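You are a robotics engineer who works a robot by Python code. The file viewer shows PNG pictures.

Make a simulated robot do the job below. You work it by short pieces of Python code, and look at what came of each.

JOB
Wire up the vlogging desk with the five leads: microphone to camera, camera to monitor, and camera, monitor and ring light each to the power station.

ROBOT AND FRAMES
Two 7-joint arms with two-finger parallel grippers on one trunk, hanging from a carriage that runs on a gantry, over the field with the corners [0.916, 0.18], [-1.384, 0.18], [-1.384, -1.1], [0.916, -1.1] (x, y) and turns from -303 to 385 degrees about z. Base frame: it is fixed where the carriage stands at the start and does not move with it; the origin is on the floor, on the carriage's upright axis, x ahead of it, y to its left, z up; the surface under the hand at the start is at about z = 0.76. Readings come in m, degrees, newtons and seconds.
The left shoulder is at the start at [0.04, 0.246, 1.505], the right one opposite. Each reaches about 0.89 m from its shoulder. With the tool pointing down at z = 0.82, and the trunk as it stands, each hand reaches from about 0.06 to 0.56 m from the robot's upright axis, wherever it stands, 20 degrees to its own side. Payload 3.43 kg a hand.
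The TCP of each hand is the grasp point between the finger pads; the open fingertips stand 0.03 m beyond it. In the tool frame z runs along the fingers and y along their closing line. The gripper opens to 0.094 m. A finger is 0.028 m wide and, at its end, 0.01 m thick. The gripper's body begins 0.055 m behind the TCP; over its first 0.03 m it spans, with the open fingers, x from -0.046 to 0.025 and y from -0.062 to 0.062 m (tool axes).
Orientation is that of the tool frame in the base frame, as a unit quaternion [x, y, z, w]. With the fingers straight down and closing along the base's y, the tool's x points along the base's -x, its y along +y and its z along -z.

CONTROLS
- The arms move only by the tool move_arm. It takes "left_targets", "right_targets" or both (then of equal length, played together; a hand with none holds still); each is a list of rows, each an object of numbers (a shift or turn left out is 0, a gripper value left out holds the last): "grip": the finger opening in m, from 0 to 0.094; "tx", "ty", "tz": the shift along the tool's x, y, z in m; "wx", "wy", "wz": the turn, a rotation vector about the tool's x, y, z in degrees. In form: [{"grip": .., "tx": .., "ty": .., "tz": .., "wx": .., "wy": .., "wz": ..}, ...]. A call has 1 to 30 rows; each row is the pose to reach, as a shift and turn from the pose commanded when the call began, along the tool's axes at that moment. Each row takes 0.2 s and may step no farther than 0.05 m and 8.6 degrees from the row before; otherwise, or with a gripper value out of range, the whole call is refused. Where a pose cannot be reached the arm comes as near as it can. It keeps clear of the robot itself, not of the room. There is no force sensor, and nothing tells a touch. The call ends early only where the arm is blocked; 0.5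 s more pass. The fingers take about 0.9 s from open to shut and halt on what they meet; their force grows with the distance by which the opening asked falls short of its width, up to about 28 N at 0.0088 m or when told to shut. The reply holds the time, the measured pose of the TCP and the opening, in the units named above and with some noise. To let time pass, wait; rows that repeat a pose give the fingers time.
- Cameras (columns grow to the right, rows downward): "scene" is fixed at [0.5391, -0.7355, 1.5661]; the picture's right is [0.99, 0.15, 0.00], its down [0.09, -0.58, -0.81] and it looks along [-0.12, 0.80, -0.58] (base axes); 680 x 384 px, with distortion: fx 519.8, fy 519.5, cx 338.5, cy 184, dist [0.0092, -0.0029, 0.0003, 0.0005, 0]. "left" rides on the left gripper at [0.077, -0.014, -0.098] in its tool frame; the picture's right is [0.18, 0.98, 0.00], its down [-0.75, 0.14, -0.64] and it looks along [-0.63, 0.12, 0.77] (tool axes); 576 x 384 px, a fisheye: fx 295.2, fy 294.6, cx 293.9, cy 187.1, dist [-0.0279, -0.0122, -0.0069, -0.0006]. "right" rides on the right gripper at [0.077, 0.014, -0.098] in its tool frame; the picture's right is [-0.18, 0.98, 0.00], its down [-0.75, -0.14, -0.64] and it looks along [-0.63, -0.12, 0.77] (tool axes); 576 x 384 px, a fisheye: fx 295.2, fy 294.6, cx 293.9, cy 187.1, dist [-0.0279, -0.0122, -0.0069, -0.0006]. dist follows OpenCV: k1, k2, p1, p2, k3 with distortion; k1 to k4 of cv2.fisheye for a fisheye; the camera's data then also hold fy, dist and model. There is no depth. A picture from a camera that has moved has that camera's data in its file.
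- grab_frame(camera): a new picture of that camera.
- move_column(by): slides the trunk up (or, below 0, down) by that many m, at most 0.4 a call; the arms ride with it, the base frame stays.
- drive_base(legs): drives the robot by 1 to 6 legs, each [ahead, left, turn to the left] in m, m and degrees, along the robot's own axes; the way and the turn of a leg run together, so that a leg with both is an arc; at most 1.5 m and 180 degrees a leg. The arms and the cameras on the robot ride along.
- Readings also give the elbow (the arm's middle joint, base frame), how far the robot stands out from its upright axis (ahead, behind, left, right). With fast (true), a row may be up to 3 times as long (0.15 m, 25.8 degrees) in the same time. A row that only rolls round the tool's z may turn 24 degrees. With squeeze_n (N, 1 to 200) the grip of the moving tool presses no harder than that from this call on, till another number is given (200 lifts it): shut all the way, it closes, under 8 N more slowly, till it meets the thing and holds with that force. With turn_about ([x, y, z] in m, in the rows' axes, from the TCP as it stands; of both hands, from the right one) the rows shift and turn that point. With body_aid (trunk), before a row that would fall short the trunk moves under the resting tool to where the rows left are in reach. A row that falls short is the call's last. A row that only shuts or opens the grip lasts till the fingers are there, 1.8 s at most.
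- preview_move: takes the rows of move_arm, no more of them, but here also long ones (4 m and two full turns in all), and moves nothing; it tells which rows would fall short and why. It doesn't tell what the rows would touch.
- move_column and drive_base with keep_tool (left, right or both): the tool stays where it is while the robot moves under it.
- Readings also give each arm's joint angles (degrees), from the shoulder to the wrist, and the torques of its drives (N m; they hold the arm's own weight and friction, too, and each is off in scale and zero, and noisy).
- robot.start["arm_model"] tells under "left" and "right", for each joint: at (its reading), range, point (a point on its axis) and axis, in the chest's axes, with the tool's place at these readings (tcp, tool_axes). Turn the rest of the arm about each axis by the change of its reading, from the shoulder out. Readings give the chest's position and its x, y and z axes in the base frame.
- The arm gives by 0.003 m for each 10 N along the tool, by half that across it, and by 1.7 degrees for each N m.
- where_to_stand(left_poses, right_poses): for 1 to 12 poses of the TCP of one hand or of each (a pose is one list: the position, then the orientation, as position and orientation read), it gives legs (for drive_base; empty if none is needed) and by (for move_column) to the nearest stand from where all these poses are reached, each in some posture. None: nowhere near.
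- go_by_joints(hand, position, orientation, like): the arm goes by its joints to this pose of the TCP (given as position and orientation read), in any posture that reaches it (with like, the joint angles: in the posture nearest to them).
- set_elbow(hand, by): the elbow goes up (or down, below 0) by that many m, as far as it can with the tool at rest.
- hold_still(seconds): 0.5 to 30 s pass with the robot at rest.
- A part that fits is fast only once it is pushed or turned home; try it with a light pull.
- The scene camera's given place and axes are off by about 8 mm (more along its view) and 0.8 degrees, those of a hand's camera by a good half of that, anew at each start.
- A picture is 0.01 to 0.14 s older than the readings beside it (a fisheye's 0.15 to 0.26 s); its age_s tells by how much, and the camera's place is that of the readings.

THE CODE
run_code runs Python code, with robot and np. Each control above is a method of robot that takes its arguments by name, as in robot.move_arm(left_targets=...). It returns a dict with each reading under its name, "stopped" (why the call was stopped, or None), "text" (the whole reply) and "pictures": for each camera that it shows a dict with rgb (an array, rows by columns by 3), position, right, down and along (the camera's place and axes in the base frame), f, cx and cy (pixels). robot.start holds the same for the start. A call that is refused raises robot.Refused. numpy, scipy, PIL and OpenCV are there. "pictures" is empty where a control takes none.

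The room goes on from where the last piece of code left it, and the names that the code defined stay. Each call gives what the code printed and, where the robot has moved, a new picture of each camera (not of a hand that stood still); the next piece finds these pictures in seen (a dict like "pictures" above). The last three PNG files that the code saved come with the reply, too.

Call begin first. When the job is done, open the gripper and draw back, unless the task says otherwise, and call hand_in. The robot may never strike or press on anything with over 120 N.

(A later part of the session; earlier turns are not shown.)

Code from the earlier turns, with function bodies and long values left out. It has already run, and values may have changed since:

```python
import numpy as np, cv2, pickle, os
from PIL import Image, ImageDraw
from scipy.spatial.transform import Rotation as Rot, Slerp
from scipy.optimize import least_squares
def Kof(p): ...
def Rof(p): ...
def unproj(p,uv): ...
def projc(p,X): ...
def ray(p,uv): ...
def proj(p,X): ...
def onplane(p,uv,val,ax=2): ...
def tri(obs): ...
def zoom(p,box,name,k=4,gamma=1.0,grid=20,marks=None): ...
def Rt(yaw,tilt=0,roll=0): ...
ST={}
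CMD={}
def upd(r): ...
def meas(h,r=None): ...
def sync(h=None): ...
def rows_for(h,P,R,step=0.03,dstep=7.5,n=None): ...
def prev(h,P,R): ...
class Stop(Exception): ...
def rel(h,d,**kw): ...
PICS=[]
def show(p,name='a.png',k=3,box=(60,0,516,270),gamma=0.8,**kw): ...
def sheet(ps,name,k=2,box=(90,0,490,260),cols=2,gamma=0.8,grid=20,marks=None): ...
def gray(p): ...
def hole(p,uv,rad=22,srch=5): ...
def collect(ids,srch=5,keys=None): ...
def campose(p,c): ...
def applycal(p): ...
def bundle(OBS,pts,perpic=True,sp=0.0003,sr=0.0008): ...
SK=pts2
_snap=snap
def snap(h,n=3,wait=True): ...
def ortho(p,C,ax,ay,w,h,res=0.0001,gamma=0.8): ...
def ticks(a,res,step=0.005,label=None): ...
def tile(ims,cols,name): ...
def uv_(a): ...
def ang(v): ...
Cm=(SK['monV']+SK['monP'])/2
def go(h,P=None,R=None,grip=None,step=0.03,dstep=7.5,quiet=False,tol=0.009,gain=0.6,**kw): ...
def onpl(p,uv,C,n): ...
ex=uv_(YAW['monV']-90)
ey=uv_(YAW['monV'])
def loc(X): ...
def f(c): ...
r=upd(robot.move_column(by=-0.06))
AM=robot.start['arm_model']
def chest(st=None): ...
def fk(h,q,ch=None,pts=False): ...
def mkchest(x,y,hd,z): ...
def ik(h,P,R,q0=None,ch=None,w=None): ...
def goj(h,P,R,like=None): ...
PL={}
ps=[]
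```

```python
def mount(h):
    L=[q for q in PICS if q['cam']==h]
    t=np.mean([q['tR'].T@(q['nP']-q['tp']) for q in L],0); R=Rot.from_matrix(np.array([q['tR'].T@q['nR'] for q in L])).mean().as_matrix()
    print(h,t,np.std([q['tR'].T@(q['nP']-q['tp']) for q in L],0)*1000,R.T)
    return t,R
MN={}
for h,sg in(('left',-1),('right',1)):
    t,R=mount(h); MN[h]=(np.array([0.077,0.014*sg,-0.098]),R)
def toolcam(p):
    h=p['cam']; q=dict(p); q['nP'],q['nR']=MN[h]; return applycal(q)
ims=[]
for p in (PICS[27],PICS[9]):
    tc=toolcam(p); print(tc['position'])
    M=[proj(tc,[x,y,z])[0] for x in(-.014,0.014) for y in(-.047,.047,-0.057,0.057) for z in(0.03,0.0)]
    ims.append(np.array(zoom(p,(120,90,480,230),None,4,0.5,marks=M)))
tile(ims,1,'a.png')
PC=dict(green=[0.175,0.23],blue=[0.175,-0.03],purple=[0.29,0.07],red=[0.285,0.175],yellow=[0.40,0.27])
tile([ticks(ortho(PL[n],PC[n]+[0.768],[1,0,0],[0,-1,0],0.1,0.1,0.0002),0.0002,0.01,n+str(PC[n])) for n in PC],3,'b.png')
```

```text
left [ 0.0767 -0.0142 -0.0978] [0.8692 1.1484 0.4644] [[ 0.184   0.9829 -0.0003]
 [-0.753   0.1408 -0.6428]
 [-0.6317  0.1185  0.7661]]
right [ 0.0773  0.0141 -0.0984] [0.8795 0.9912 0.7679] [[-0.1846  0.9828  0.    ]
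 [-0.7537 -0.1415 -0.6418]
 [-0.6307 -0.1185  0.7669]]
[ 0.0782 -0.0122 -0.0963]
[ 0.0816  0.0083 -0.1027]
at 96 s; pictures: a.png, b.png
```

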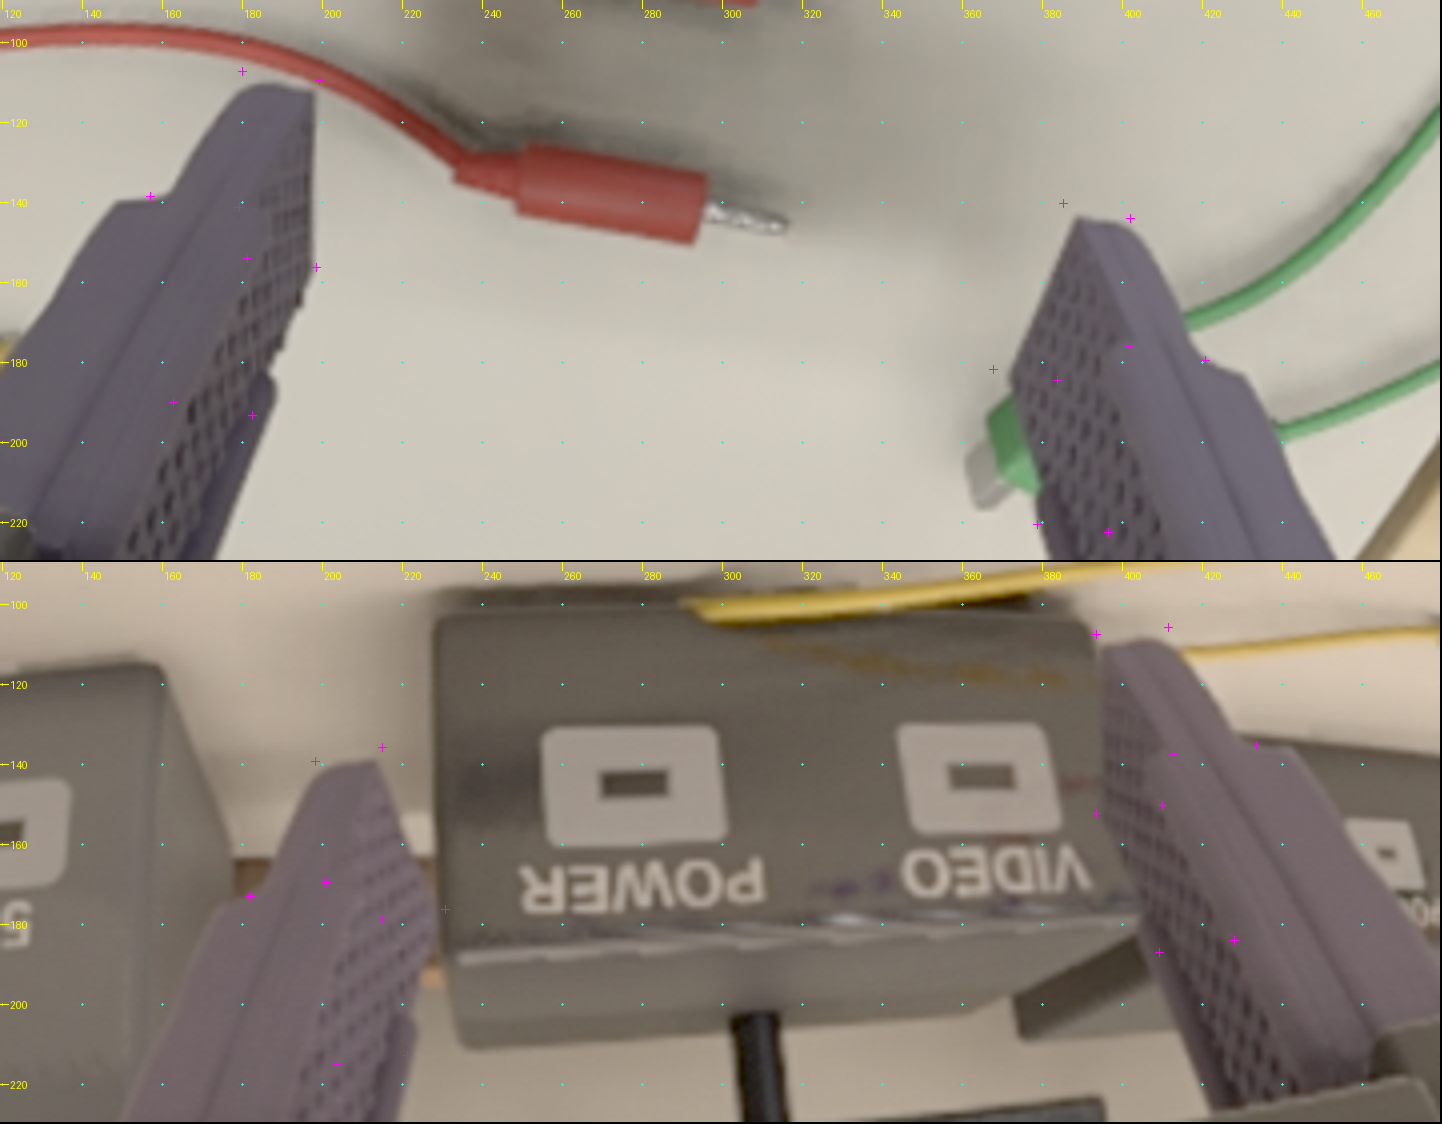

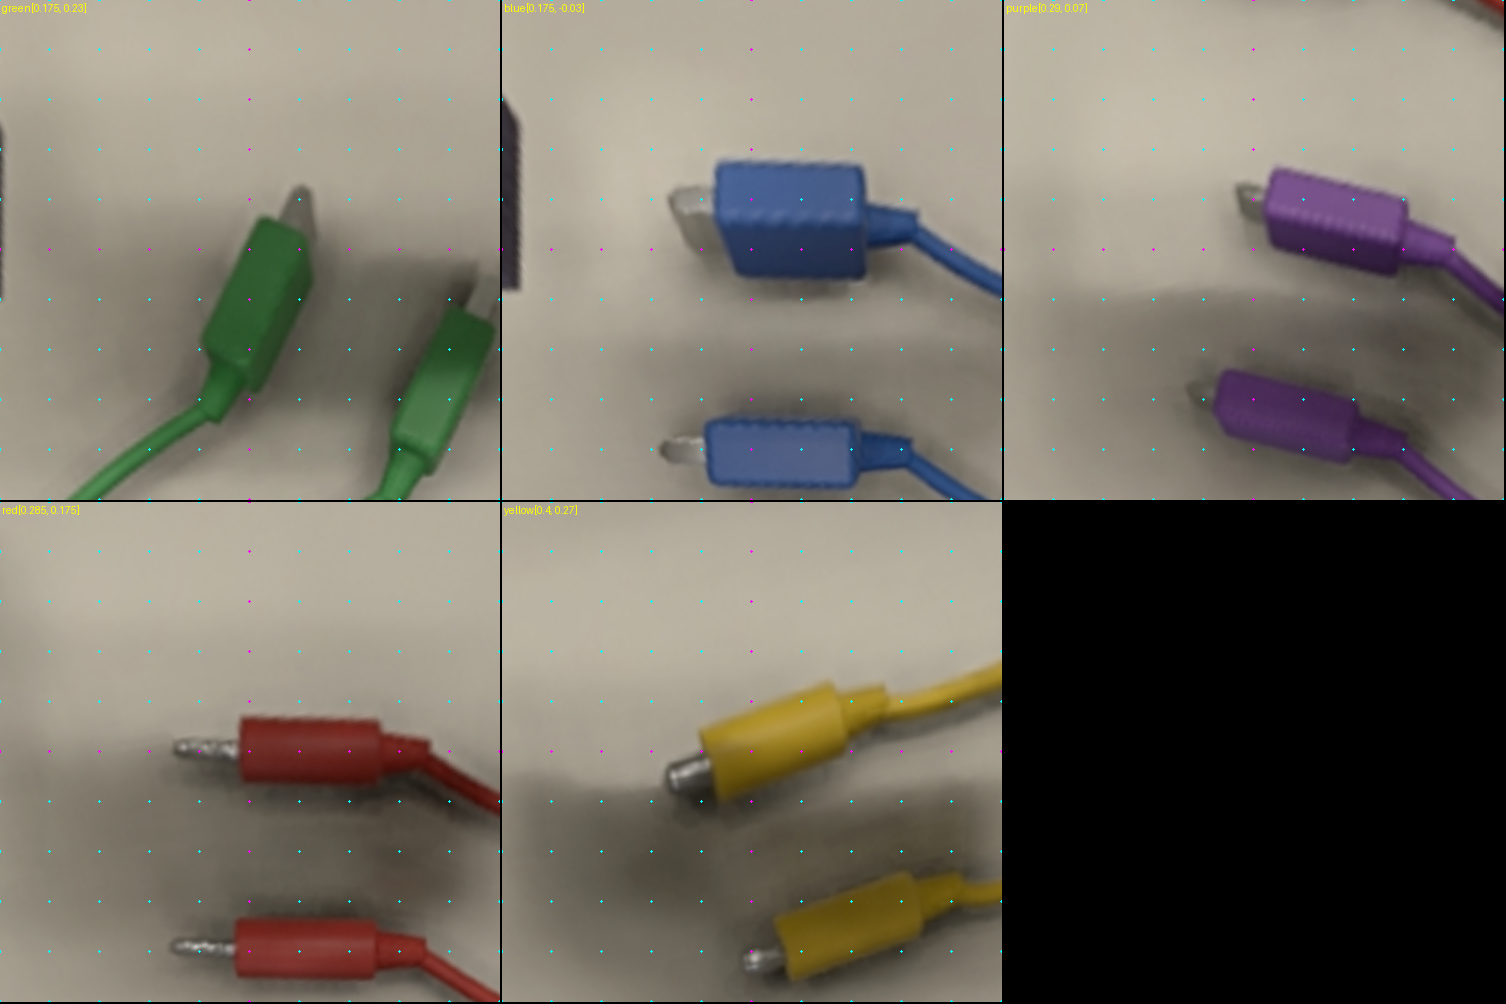

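```python
def locate(p,keys=None,rot=False):
    O=collect([p['id']],keys=keys)
    if not O: return None
    X=np.array([SK[k] for i,k,u in O]); U=np.array([u for i,k,u in O]); R=Rof(p)
    def f(d):
        Rr=Rot.from_rotvec(d[3:]).as_matrix()@R
        return np.r_[((projc(p,(X-p['position']-d[:3])@Rr)-U)/0.1).ravel(),d[:3]/0.002,d[3:]/(0.002 if rot else 0.0002)]
    s=least_squares(f,np.zeros(6),x_scale=1e-3); return s.x,len(O),np.abs(s.fun[:-6]).max()*.1
go('left',[0.395,0.27,0.845],Rt(93,30))
rec=[]
c0=CMD['left'][0].copy()
for d in [(0,0,0),(.001,0,0),(.001,0,0),(-.001,0,0),(-.001,0,0),(0,0,.001),(0,0,.001),(0,0,-.001),(0,0,-.001),(0,.003,0),(0,.003,0),(0,.003,0),(0,-.003,0),(0,-.006,0),(0,0,0),(0,0,0)]:
    rel('left',d,gain=0,quiet=True); p=snap('left',3); dd,n,e=locate(p,['camM','camP','camV'])
    Rtool=p['nR']@MN['left'][1].T; tc=p['nP']-Rtool@MN['left'][0]
    print('cmd',((CMD['left'][0]-c0)*1000).round(1),'tcp',((p['tp']-c0)*1000).round(1),'camtcp',((tc-c0)*1000).round(1),'vis',((tc+dd[:3]+np.cross(dd[3:],tc-p['position'])-c0)*1000).round(1),n,round(e,2),'rot',Rot.from_matrix(Rtool@CMD['left'][1].T).as_rotvec(degrees=True).round(2),'fk',((fk('left',p['q'],mkchest(.5556,-.2746,89.05,1.4457))[0]-c0)*1000).round(1))
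```

```text
left at [0.3954 0.2713 0.844 ] err mm [ 0.4  1.3 -1. ] deg [ 0.02 -0.11 -0.09] gap 0.0937 q [6.3, -4.1, -10.6, 71.2, 14.6, -47.8, 0.6]
cmd [0. 0. 0.] tcp [ 0.2  0.3 -0.6] camtcp [-1.1  0.8 -0.5] vis [ 0.4  0.7 -0.3] 2 0.09 rot [-0.11 -0.07 -0.16] fk [-1.3  0.2 -1.2]
cmd [1. 0. 0.] tcp [ 0.2  0.3 -0.6] camtcp [-1.1  0.9 -0.5] vis [ 0.3  0.8 -0.3] 2 0.09 rot [-0.11 -0.07 -0.16] fk [-1.3  0.2 -1.2]
cmd [2. 0. 0.] tcp [-0.  -0.2 -0.7] camtcp [ 0.   1.8 -0.3] vis [ 1.5  1.1 -0.4] 2 0.1 rot [-0.07 -0.05 -0.09] fk [-0.2  0.9 -0.8]
cmd [1. 0. 0.] tcp [0.4 0.3 0.3] camtcp [0.5 0.9 0.6] vis [0.5 0.8 0.7] 2 0.06 rot [-0.13 -0.02 -0.14] fk [-0.8  1.2  0.9]
cmd [0. 0. 0.] tcp [-1.   0.2  1. ] camtcp [-1.1  1.2  1.3] vis [-0.5  0.4  0.6] 2 0.05 rot [-0.09  0.02 -0.14] fk [-1.1  0.7  0.8]
cmd [0. 0. 1.] tcp [-2.5  0.6  1.4] camtcp [-1.7  0.7  0.7] vis [-0.5  0.4  1.7] 2 0.11 rot [-0.14 -0.09 -0.05] fk [-2.1  1.1  1.8]
cmd [0. 0. 2.] tcp [-1.9  0.6  2.1] camtcp [-2.   2.4  2.4] vis [-0.5  0.5  2.4] 2 0.06 rot [-0.07  0.   -0.02] fk [-2.3  0.4  2.1]
cmd [0. 0. 1.] tcp [-1.8  1.1  2.8] camtcp [-2.   1.2  1.5] vis [-0.6  0.4  1.7] 2 0.06 rot [-0.11 -0.03 -0.13] fk [-1.   1.1  1.9]
cmd [0. 0. 0.] tcp [-0.8 -0.3 -0.6] camtcp [-0.1 -0.8 -0. ] vis [-0.4  0.4  0.7] 2 0.15 rot [-0.1  -0.11 -0.06] fk [-1.2  0.2 -0. ]
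cmd [0. 3. 0.] tcp [0.1 2.3 0.9] camtcp [-1.4  3.   0.3] vis [-0.7  2.5  0.7] 2 0.12 rot [-0.19 -0.09 -0.11] fk [-1.7  2.7  0.4]
cmd [0. 6. 0.] tcp [-1.1  5.1  0.7] camtcp [0.  6.3 0.3] vis [-0.1  5.8  0.7] 2 0.13 rot [-0.12 -0.1  -0.08] fk [-1.3  6.   0.6]
cmd [0. 9. 0.] tcp [-2.1  8.9  0.2] camtcp [ 0.1  8.9 -0.5] vis [-0.6  8.8 -0.4] 2 0.04 rot [-0.11  0.03 -0.15] fk [-2.5  8.1 -1.4]
cmd [0. 6. 0.] tcp [-0.6  6.5  0.1] camtcp [-0.   7.8  0.2] vis [-0.1  5.9 -0.4] 2 0.08 rot [-0.04 -0.09 -0.15] fk [-1.5  6.3 -0.4]
cmd [0. 0. 0.] tcp [-1.8  0.6  1.1] camtcp [-0.7  0.1  0.1] vis [-0.4 -0.2  0.9] 2 0.07 rot [-0.14 -0.09 -0.17] fk [-1.1 -0.6 -0.3]
cmd [0. 0. 0.] tcp [-1.7  0.5  1.1] camtcp [-0.6  0.1  0.1] vis [-0.2  0.   0.9] 2 0.06 rot [-0.14 -0.1  -0.18] fk [-1.1 -0.6 -0.3]
cmd [0. 0. 0.] tcp [-1.7  0.5  1.1] camtcp [-0.6  0.1  0.1] vis [-0.3 -0.   0.9] 2 0.05 rot [-0.15 -0.09 -0.17] fk [-1.1 -0.6 -0.3]
at 113 s; pictures: scene, left
```

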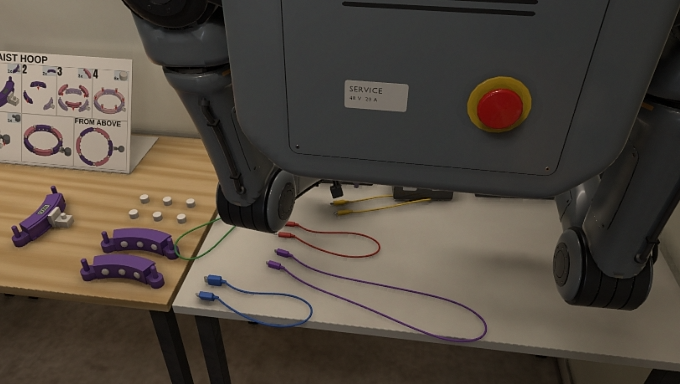

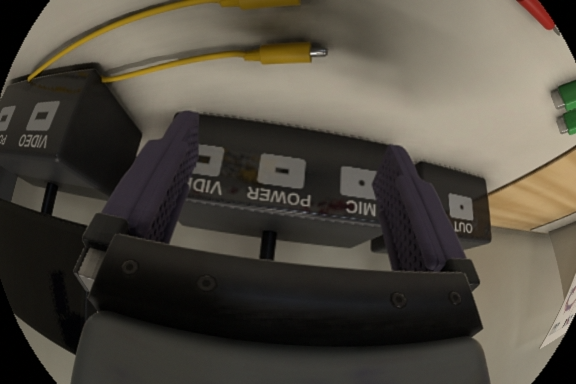

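```python
def snap(h,n=3,wait=True):
    p=_snap(h,n,wait)
    if h!='scene':
        t,Rm=MN[h]; Rc=p['nR']@Rm.T
        Rf=Rot.from_matrix(np.array([Rc,p['tR']])).mean([2,1]).as_matrix()
        tf=(p['nP']-Rc@t+p['tp'])/2
        p['tp'],p['tR']=tf,Rf; p['nP']=tf+Rf@t; p['nR']=Rf@Rm
    return applycal(p)
def drive(dx,dy,hd=None):
    x,y,a=ST['robot x, y, heading']; c,s=np.cos(np.radians(a)),np.sin(np.radians(a))
    legs=[[c*dx+s*dy,-s*dx+c*dy,0]]
    if hd is not None and abs(hd-a)>0.3: legs.append([0,0,hd-a])
    r=upd(robot.drive_base(legs=[[float(v) for v in l] for l in legs])); upd(robot.hold_still(seconds=0.5)); sync()
    print('base',ST['robot x, y, heading'],r['stopped'],'L',meas('left')[0],'R',meas('right')[0],ST['stands out']); return r
go('left',[0.36,0.10,0.92],Rt(90,10))
go('right',[0.74,0.15,1.06],Rt(90,5))
drive(-0.03,0.12)
Sc=np.r_[Cm[:2]+0.0685*ey[:2],0.955]; RS=Rt(187.5,0,3); print(Sc)
print(ik('right',Sc,RS),ik('right',Sc+[0,0,.08],RS),ik('right',Sc,Rt(7.5,0,-3)),ik('right',Sc+[0,0,.08],Rt(7.5,0,-3)))
print(prev('right',Sc+[0,0,.08],RS))
print(ik('left',np.array([0.42,0.235,0.795]),Rt(18,0)),ik('left',np.array([0.45,0.03,0.83]),Rt(18,0)))
```

```text
left at [0.359  0.099  0.9182] err mm [-1.  -1.  -1.8] deg [ 0.23 -0.18  0.15] gap 0.0937 q [-14.9, 4.0, -13.1, 109.5, 19.2, -83.8, -4.5]
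right at [0.7413 0.152  1.0416] err mm [  1.3   2.  -18.4] deg [ 2.46 -0.33  0.07] gap 0.0939 q [-0.1, -9.9, 1.6, 114.2, -31.5, -108.8, 26.0]
!! time: 115.6
left_position: [0.3586, 0.0994, 0.9177]
left_orientation: [0.705, -0.704, -0.062, -0.064]
left_finger_gap: 0.0937
left_joint angles: [-14.8, 3.9, -13.0, 109.3, 19.2, -83.8, -4.5]
left_joint torques: [5.48, -0.7, 0.63, 9.46, 0.0, 0.16, -0.06]
left_elbow: [0.2941, -0.2876, 1.1109]
right_position: [0.7413, 0.152, 1.0416]
right_orientation: [0.706, -0.705, -0.044, -0.048]
right_finger_gap: 0.0939
right_joint angles: [-0.1, -9.9, 1.6, 114.2, -31.5, -108.8, 26.0]
right_joint torques: [9.21, -1.68, -1.23, 8.23, 0.16, 0.02, 0.13]
right_elbow: [0.7462, -0.2062, 1.1123]
right hand out of reach, approached as far as the arm can: row 3 (row 3: the arm would meet the robot's body; short by 0.018 m and 2.0 degrees)
right joints allow a turn about the tool's z of: [190.0, 0.0]
trunk travel left (down, up): [-0.678, 0.103]
robot x, y, heading: [0.5552, -0.2746, 89.1]
stands out: [0.467, 0.094, 0.321, 0.312]
chest position: [0.5559, -0.2746, 1.4458]
chest axes: [[0.0166, 0.9999, 0.0], [-0.9999, 0.0166, 0.0], [0.0, 0.0, 1.0]]
Traceback (most recent call last):
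  File "code23", line 17, in <module>
    go('right',[0.74,0.15,1.06],Rt(90,5))
    ~~^^^^^^^^^^^^^^^^^^^^^^^^^^^^^^^^^^^
  File "code14", line 15, in go
    print('!!',r['text']); sync(h); raise Stop(str(r['stopped']))
                                    ^^^^^^^^^^^^^^^^^^^^^^^^^^^^^
Stop: None
at 116 s; pictures: scene, right, left
```

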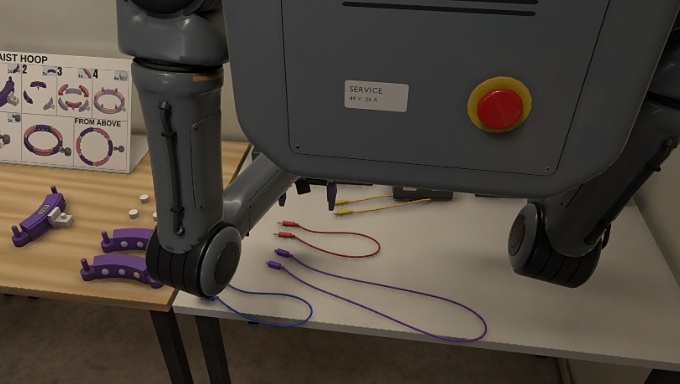

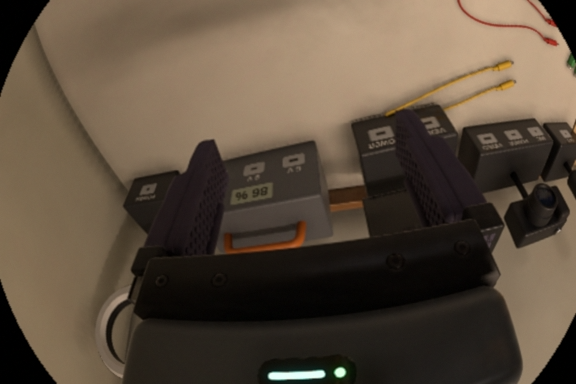

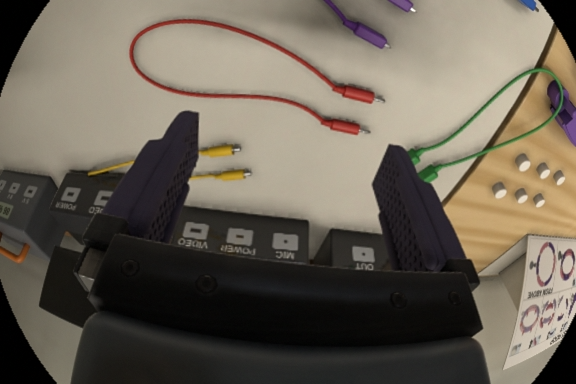

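```python
r=upd(robot.move_column(by=0.08)); sync()
drive(-0.03,0.15)
Sc=np.r_[Cm[:2]+0.0685*ey[:2],0.955]; RS=Rt(187.5,0,3); print(Sc)
print(ik('right',Sc,RS),ik('right',Sc+[0,0,.08],RS),ik('right',Sc,Rt(7.5,0,-3)),ik('right',Sc+[0,0,.08],Rt(7.5,0,-3)),sep='\n')
print(prev('right',Sc+[0,0,.08],RS))
print(ik('left',np.array([0.42,0.235,0.795]),Rt(18,0)),ik('left',np.array([0.45,0.03,0.83]),Rt(18,0)),sep='\n')
```

```text
base [0.5237, -0.1286, 89.3] None L [0.3263 0.2482 0.9995] R [0.7085 0.3003 1.1214] [0.467, 0.094, 0.321, 0.313]
[0.6039 0.383  0.955 ]
(array([ 21.4865,  -6.9181, -17.6139,  59.7201,  -9.1852, -85.1234, -70.3366]), np.float64(0.00019160774305596796), np.float64(5.414232515722846e-05))
(array([ 19.3766,  -7.7941, -16.1662,  74.9281,  -8.2829, -98.7312, -72.2615]), np.float64(0.00016824094784397646), np.float64(5.486955101042956e-05))
(array([ 20.8265,  -8.6711, -18.4491,  59.8378,   7.0561, -85.1853,  94.9554]), np.float64(0.0004633577826935143), np.float64(0.00013725381288328813))
(array([ 19.5089,  -7.168 , -19.7719,  75.0279,   5.1874, -98.7207,  97.4843]), np.float64(0.00047199550140853514), np.float64(0.00012289680657304197))
right hand would fall short: row 1, 2, 3, 4, 5, 6, 7, 8, 9 (row 1: the arm would meet the robot's body; short by 0.017 m and 10.0 degrees; another posture of the arm reaches the last pose; with body_aid the robot looks for a place from which the rows are in reach)
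(array([  2.9311,  -0.1683, -24.2402,  58.0382,  -2.1373, -60.7671, -45.0819]), np.float64(0.00033413173428687446), np.float64(0.0001025145124343971))
(array([-20.3543,  13.7542, -45.7517,  88.2266,  12.2799, -63.8715, -35.1276]), np.float64(0.0011532376637984857), np.float64(0.0004907289966061712))
at 119 s; pictures: scene, right, left
```

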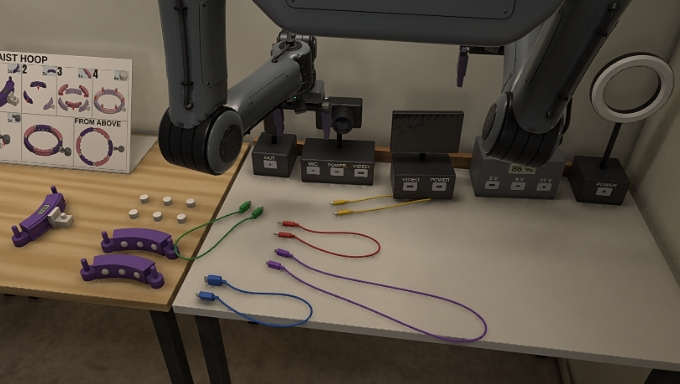

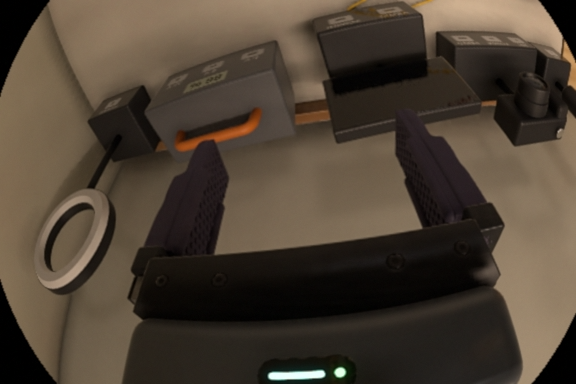

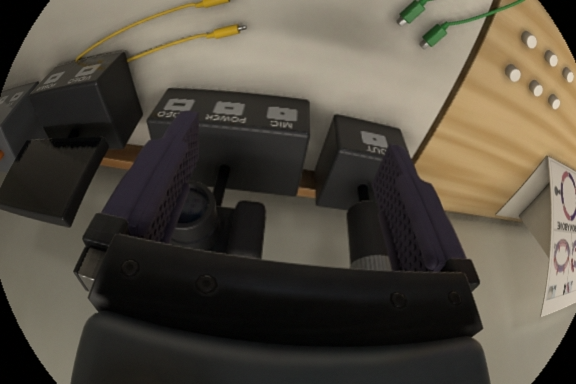

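```python
SREF=snap('scene',8)
go('right',[0.70,0.31,1.06],Rt(90,8))
go('right',Sc+[0,0.004,.09],RS,grip=0.05)
pr=snap('right')
go('left',[0.38,0.19,0.93],Rt(60,5))
go('left',[0.4196,0.2352,0.84],Rt(18,0),grip=0.032)
pl=snap('left')
ez=np.array([0,0,1.])
def scr(): return [np.r_[Cm[:2]+a*ex[:2]+b*ey[:2],0.9776] for a in(-.084,0,.084) for b in(0.0626,0.0766)]
zoom(pr,(150,20,450,260),'a.png',3,0.6,marks=proj(pr,scr()))
Image.fromarray(ticks(ortho(pl,[0.4196,0.2352,0.768],[1,0,0],[0,-1,0],0.1,0.1,0.0002),0.0002,0.01)).save('b.png')
```

```text
right at [0.6989 0.3104 1.0569] err mm [-1.1  0.4 -3.1] deg [-0.13  0.06  0.25] gap 0.0939 q [-0.7, -3.9, -2.5, 104.8, -32.4, -97.5, 33.0]
right at [0.6056 0.3869 1.0466] err mm [ 1.7 -0.1  1.6] deg [-0.    0.2   0.07] gap 0.0499 q [20.6, -9.5, -10.5, 74.5, -26.4, -100.7, -58.9]
left at [0.379  0.1902 0.9291] err mm [-1.   0.2 -0.9] deg [-0.11 -0.22 -0.05] gap 0.0937 q [-19.0, 3.2, -16.7, 102.0, 5.9, -78.0, -18.4]
left at [0.4195 0.2359 0.8382] err mm [-0.1  0.7 -1.8] deg [-0.13  0.1  -0.28] gap 0.0326 q [0.1, 4.0, -25.9, 70.8, -10.3, -69.1, -35.8]
at 130 s; pictures: scene, right, left, a.png, b.png
```

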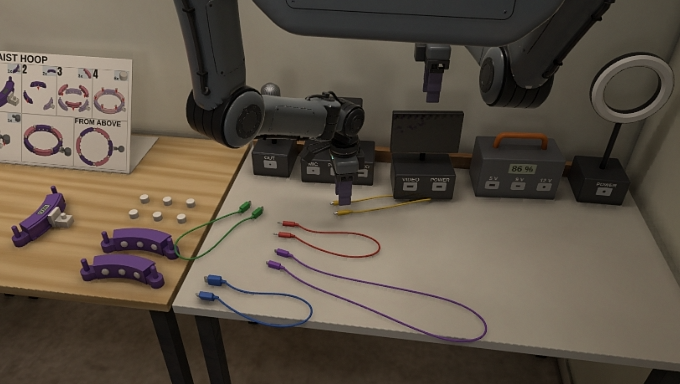

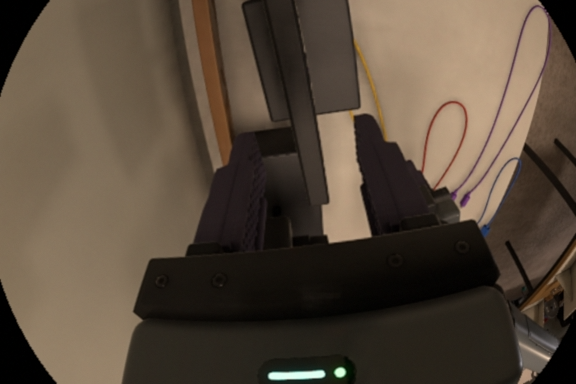

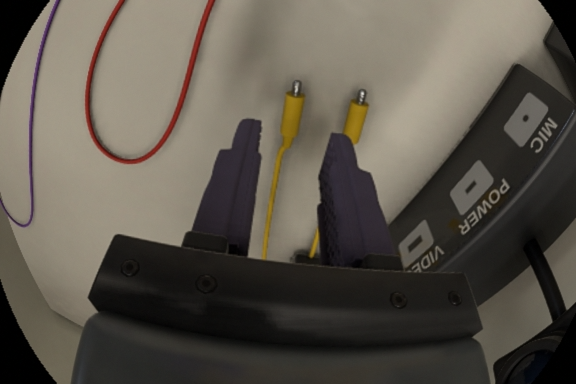

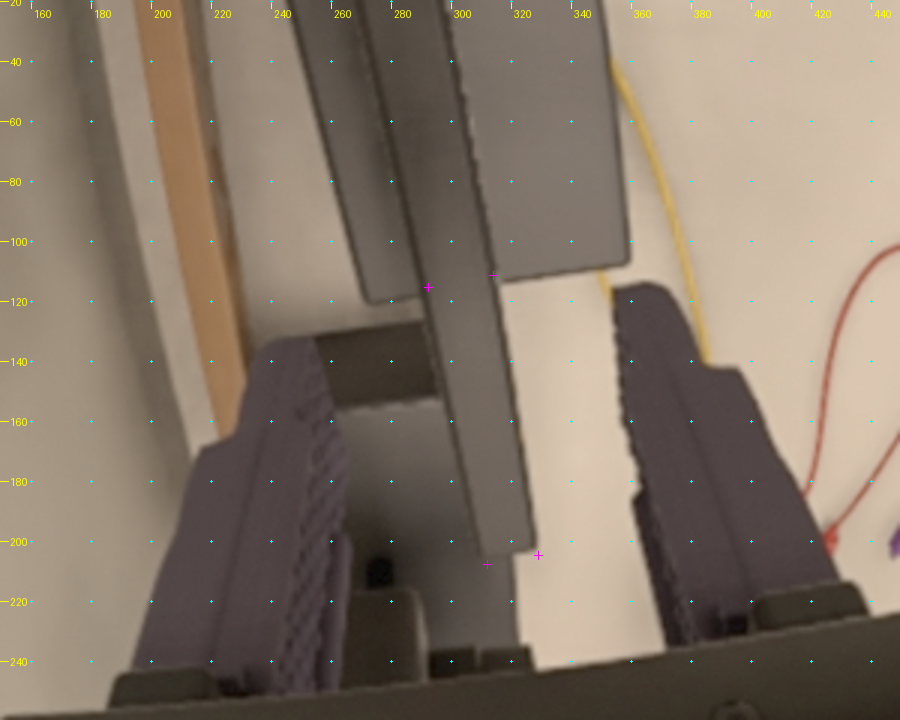

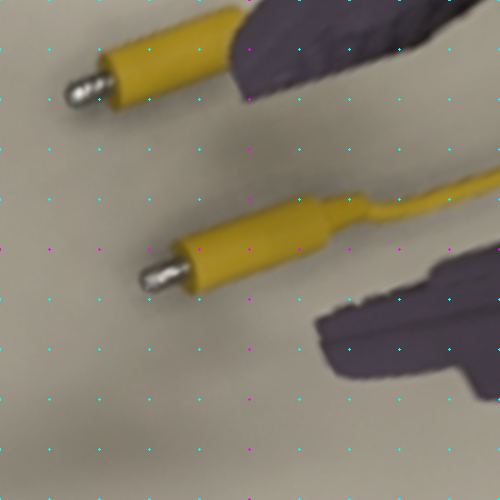

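```python
def grip(h,g,**kw):
    r=upd(robot.move_arm(**{h+'_targets':[{'grip':float(g)},{'grip':float(g)}]},**kw)); print(h,'gap',r[h+'_finger_gap'],'pos',meas(h)[0],'tq',r[h+'_joint torques']); return r
go('left',[0.4210,0.2360,0.805],Rt(18,0),step=0.015)
go('left',[0.4210,0.2360,0.7945],Rt(18,0),step=0.005)
grip('left',0)
go('right',Sc,RS,step=0.015)
print(ST['right_joint torques'])
grip('right',0)
```

```text
left at [0.4219 0.2352 0.8076] err mm [ 0.9 -0.8  2.6] deg [-0.13  0.1  -0.28] gap 0.0326 q [3.3, 2.8, -27.7, 61.3, -8.9, -62.8, -35.9]
left at [0.422  0.2355 0.7939] err mm [ 1.  -0.5 -0.6] deg [0.34 0.05 0.42] gap 0.0326 q [4.4, 2.3, -28.6, 57.8, -7.7, -60.1, -35.7]
left gap 0.0104 pos [0.4222 0.2355 0.7941] tq [9.27, -3.15, 0.55, 7.3, 0.06, -0.12, -0.05]
right at [0.6037 0.3836 0.9558] err mm [-0.2  0.6  0.8] deg [ 0.01  0.08 -0.16] gap 0.0499 q [22.9, -5.6, -17.0, 58.5, -23.6, -84.4, -57.0]
[15.16, -3.78, 0.56, 8.38, 0.1, -0.04, 0.17]
right gap 0.0225 pos [0.6038 0.3834 0.9555] tq [14.44, -4.06, 0.79, 8.65, -0.07, -0.5, 0.16]
at 136 s; pictures: scene, right, left
```

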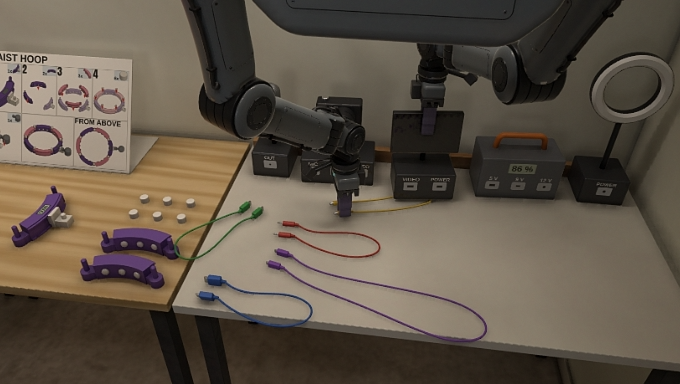

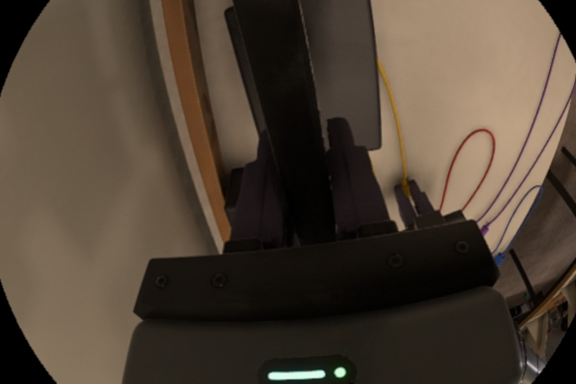

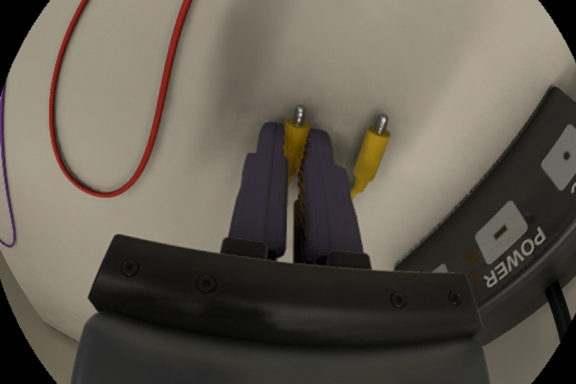

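```python
pr=snap('right',8)
zoom(pr,(200,40,420,260),'a.png',5,0.4)
```

```text
at 136 s; pictures: scene, a.png
```

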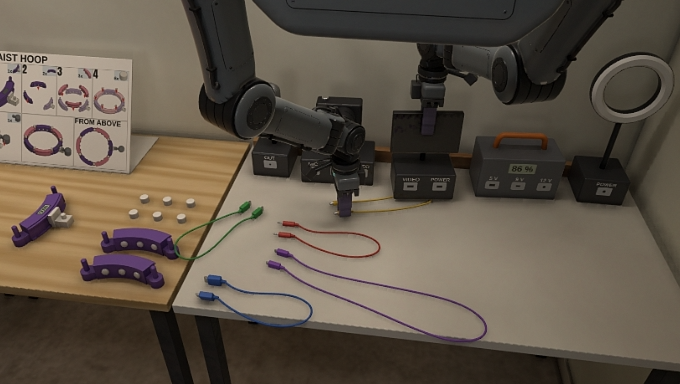

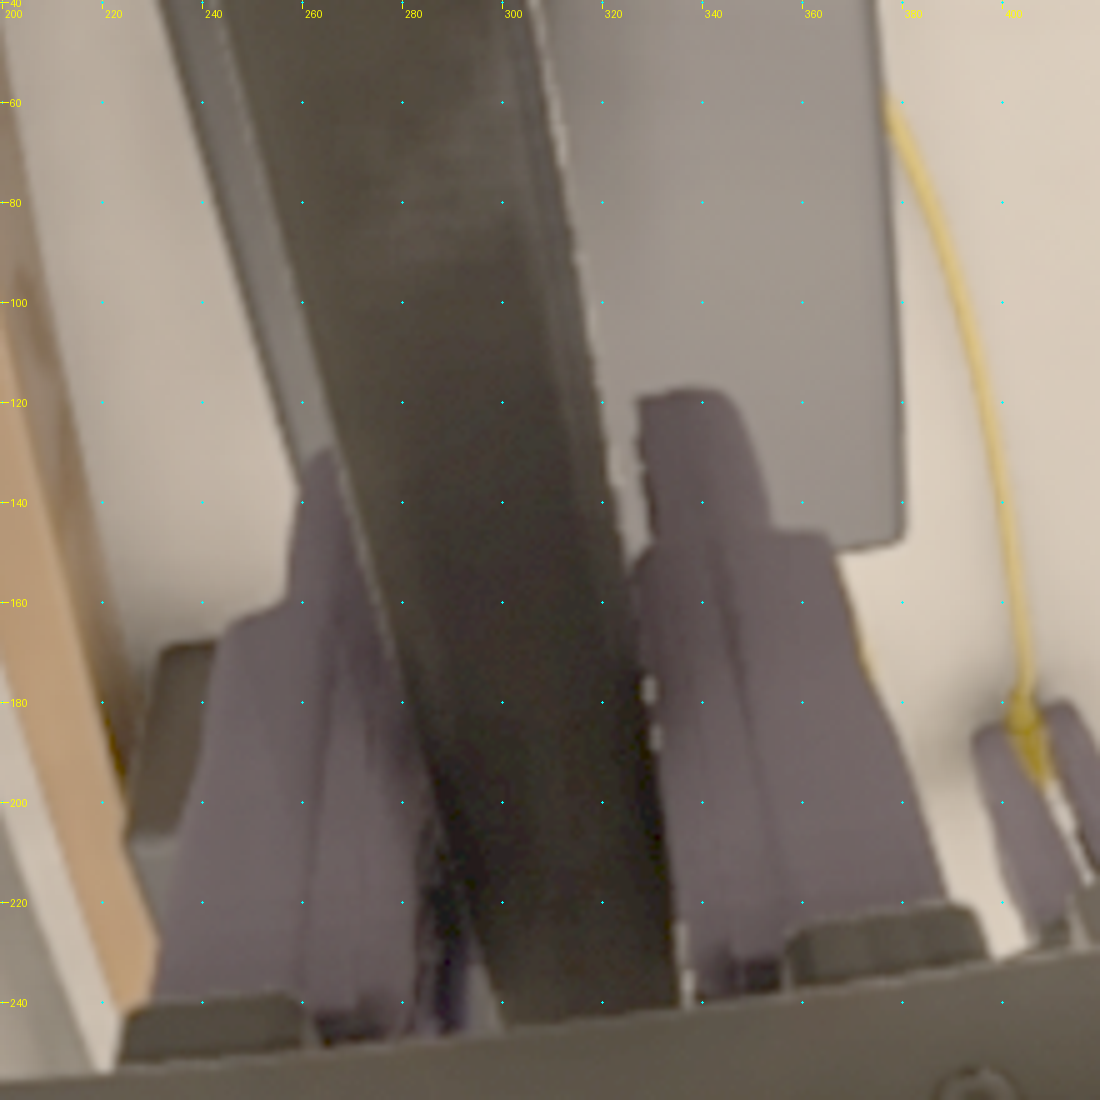

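```python
MONGRIP=(CMD['right'][0].copy(),CMD['right'][1].copy())
r=rel('right',[0,0,0.022],step=0.003,gain=0); print(r['right_joint torques'])
s1=snap('scene',6)
tile([np.array(zoom(s,(320,90,500,230),None,5,0.7)) for s in (SREF,s1)],2,'a.png')
```

```text
right at [0.6027 0.3833 0.979 ] err mm [-1.1 -0.1  1.5] deg [ 0.    0.03 -0.07] gap 0.0225 q [22.0, -6.3, -15.2, 63.2, -25.0, -88.8, -56.8]
[22.17, -6.45, 0.95, 14.54, 0.03, -0.33, 0.17]
at 140 s; pictures: scene, right, a.png
```

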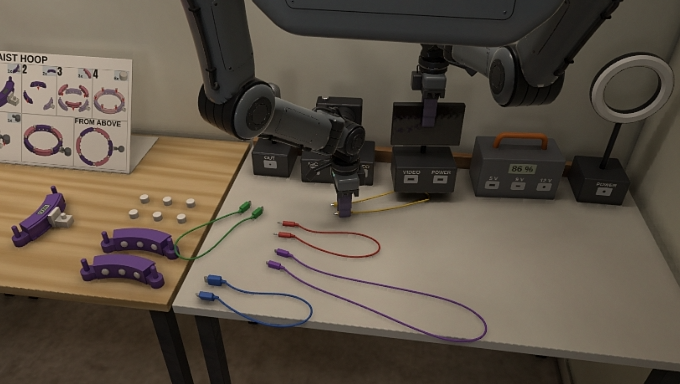

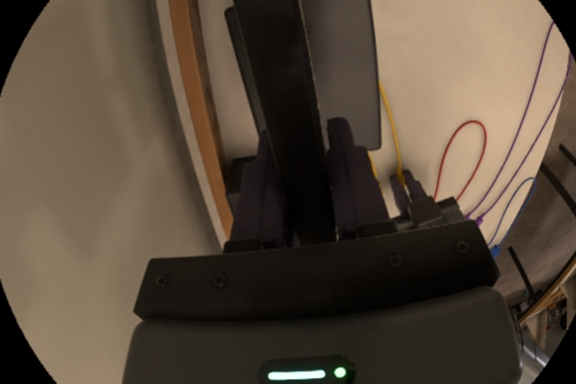

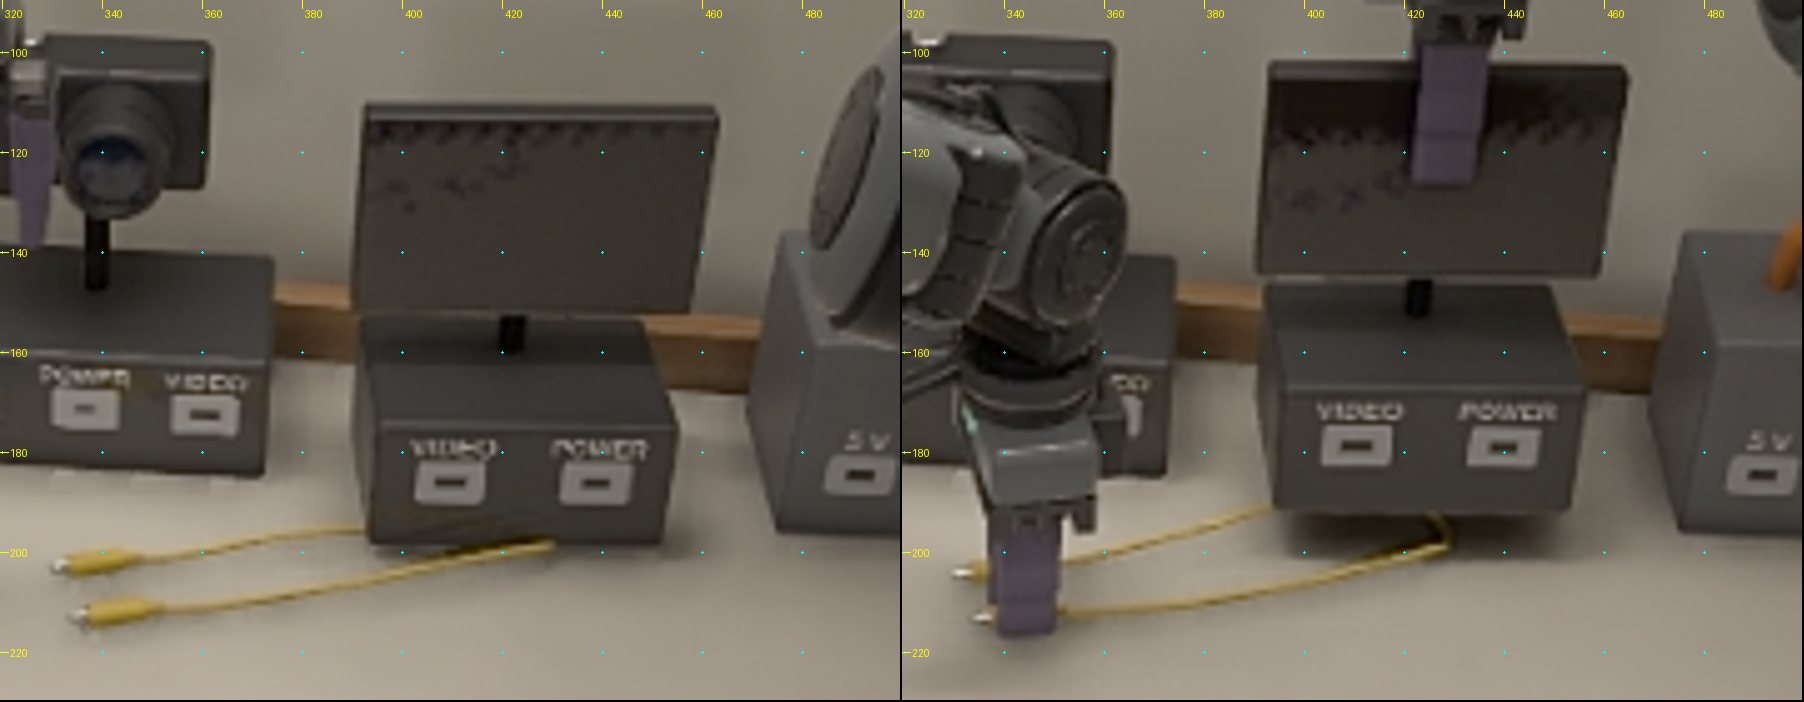

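```python
go('left',[0.42,0.22,0.81],Rt(0,0),step=0.01,dstep=4)
go('left',[0.44,0.10,0.82],Rt(-10,0),step=0.012,dstep=4)
s1=snap('scene',4)
zoom(s1,(280,120,560,300),'a.png',5,0.7)
```

```text
left at [0.4199 0.2197 0.8094] err mm [-0.1 -0.3 -0.6] deg [ 0.   -0.23  0.11] gap 0.0104 q [2.8, 6.8, -31.9, 64.9, -16.3, -62.6, -42.7]
left at [0.4404 0.0999 0.8202] err mm [ 0.4 -0.1  0.2] deg [-0.11  0.01 -0.21] gap 0.0104 q [-8.9, 15.2, -44.5, 81.8, -10.2, -64.3, -43.8]
at 147 s; pictures: scene, left, a.png
```

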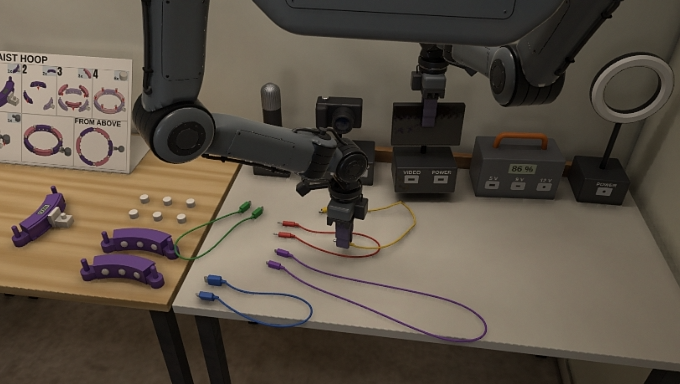

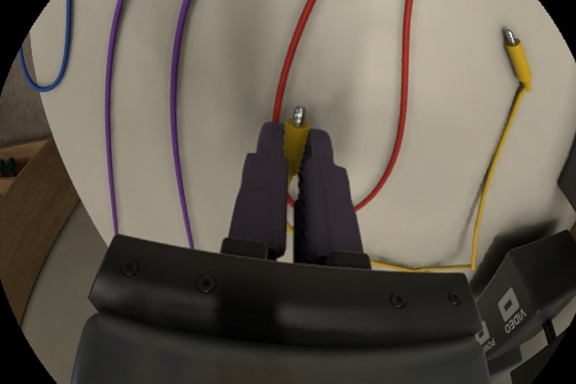

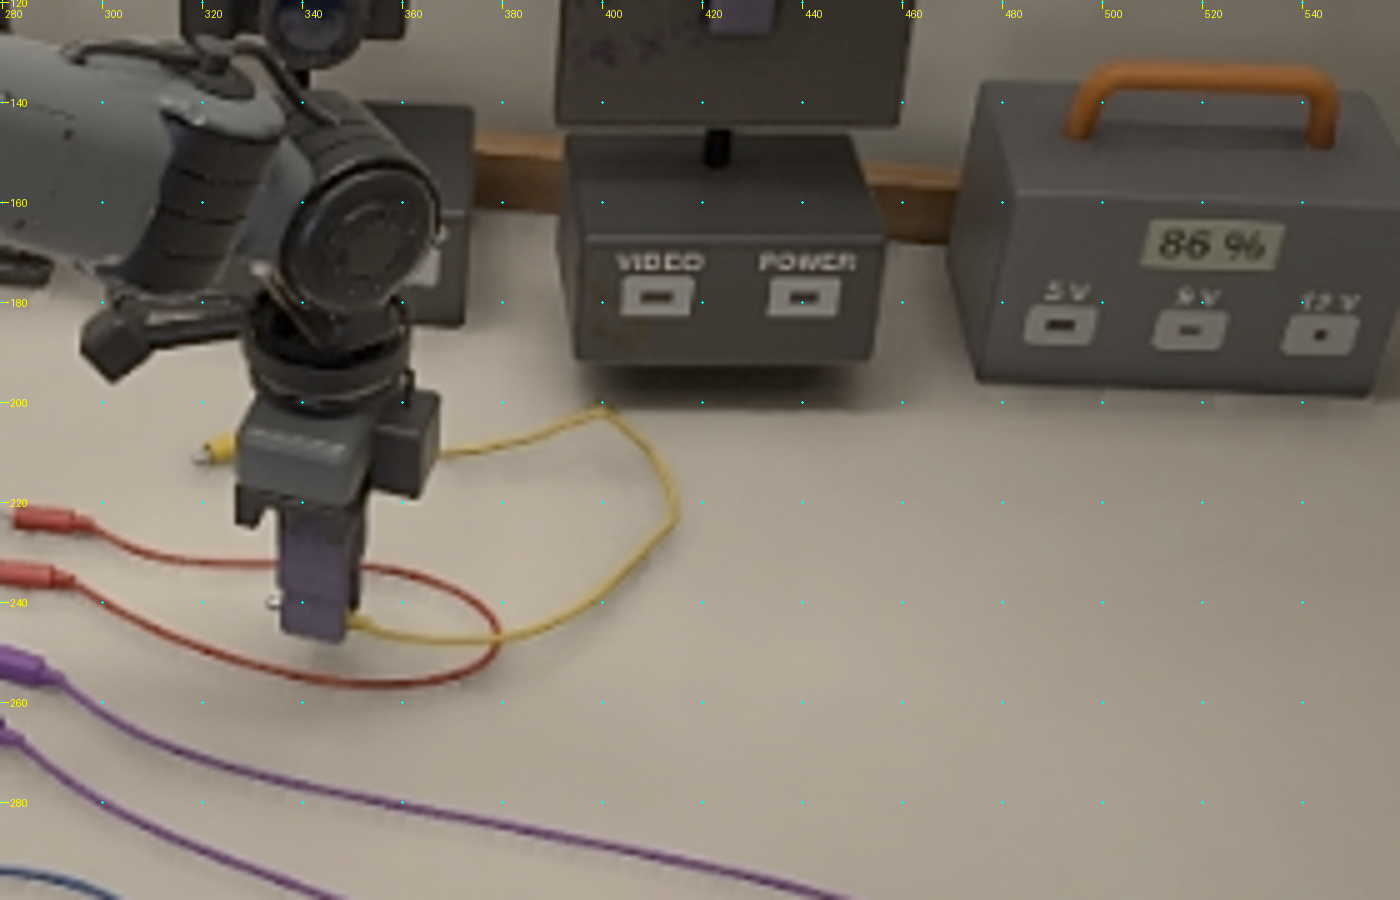

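```python
Pm=MONGRIP[0]+np.array([0,0.006,0]); Rm_=Rt(186,0,0)
go('right',[Pm[0],Pm[1],0.968],Rm_,step=0.003,dstep=1,gain=0); print(ST['right_joint torques'])
for z in(0.958,0.955,0.953,0.951,0.949):
    r=go('right',[Pm[0],Pm[1],z],Rm_,step=0.002,gain=0); print(r['right_joint torques'])
    if r['right_joint torques'][3]<8.0: break
```

```text
right at [0.6021 0.3897 0.9696] err mm [-1.7  0.3  1.6] deg [ 0.01 -0.23 -0.38] gap 0.0224 q [21.4, -5.1, -18.0, 63.2, -20.6, -84.9, -57.4]
[22.12, -6.11, 0.98, 14.22, 0.09, -0.29, 0.1]
right at [0.6039 0.3886 0.9569] err mm [ 0.1 -0.8 -1.1] deg [-0.22 -0.13 -0.16] gap 0.0224 q [21.9, -4.8, -18.6, 60.8, -20.3, -82.8, -57.5]
[23.0, -7.08, 1.79, 14.41, 0.02, -0.33, 0.04]
right at [0.6036 0.3875 0.9558] err mm [-0.2 -1.9  0.8] deg [-0.22 -0.24 -0.16] gap 0.0224 q [21.9, -4.8, -18.7, 60.6, -20.2, -82.6, -57.5]
[23.45, -7.71, 1.65, 14.53, 0.02, -0.24, 0.11]
right at [0.6048 0.389  0.9539] err mm [ 1.  -0.4  0.9] deg [-0.34 -0.02 -0.16] gap 0.0224 q [22.1, -4.8, -18.3, 59.9, -20.3, -82.1, -57.8]
[21.89, -6.85, 0.7, 13.54, 0.1, -0.03, 0.19]
right at [0.6048 0.3888 0.9539] err mm [ 1.  -0.6  2.9] deg [-0.23 -0.01 -0.16] gap 0.0224 q [22.1, -4.8, -18.4, 60.0, -20.3, -82.1, -57.7]
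[20.6, -6.63, 0.82, 12.84, 0.11, 0.17, 0.24]
right at [0.605  0.3895 0.9539] err mm [1.2 0.1 4.9] deg [-0.35  0.1  -0.04] gap 0.0224 q [22.2, -4.9, -18.2, 59.7, -20.4, -82.1, -57.9]
[18.85, -6.39, 0.7, 11.47, 0.12, 0.8, 0.22]
at 153 s; pictures: scene, right
```

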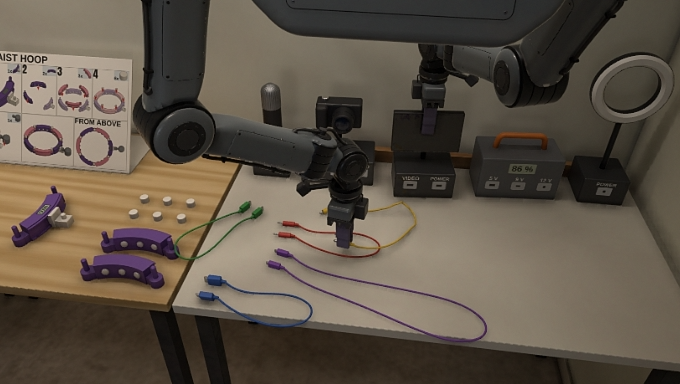

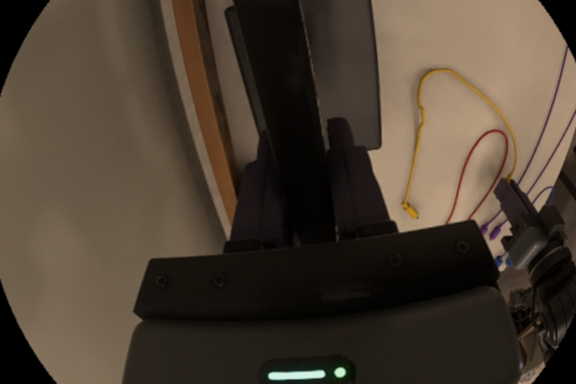

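```python
grip('right',0.055)
go('right',[0.604,0.389,1.05],Rm_,step=0.015)
go('right',[0.80,0.27,1.05],Rt(120,10))
s1=snap('scene',4)
tile([np.array(zoom(s,(320,90,500,230),None,5,0.7)) for s in (SREF,s1)],2,'a.png')
print(ik('left',np.array([0.75,0.17,0.81]),Rt(80,0)),ik('left',np.array([0.80,0.15,0.80]),Rt(120,0)))
```

```text
right gap 0.0552 pos [0.6053 0.3879 0.9486] tq [15.84, -4.78, 1.48, 8.53, -0.02, -0.08, 0.12]
right at [0.605  0.3875 1.0514] err mm [ 1.  -1.5  1.4] deg [ 0.25 -0.33 -0.16] gap 0.0552 q [19.1, -8.2, -12.7, 77.9, -24.3, -98.9, -58.0]
right at [0.7998 0.2709 1.0502] err mm [-0.2  0.9  0.2] deg [0.07 0.02 0.02] gap 0.0552 q [-7.7, -10.3, 14.1, 112.6, -7.0, -95.7, -40.0]
(array([ 18.7679, -18.    , -68.9171,  37.4856, -16.9924, -53.3734,  75.3549]), np.float64(57.461378279812614), np.float64(6.257325931166198)) (array([ 17.1726, -18.    , -73.3303,  40.2217, -15.6141, -51.866 , 118.777 ]), np.float64(88.6316857027009), np.float64(9.369161804108268))
at 160 s; pictures: scene, right, a.png
```

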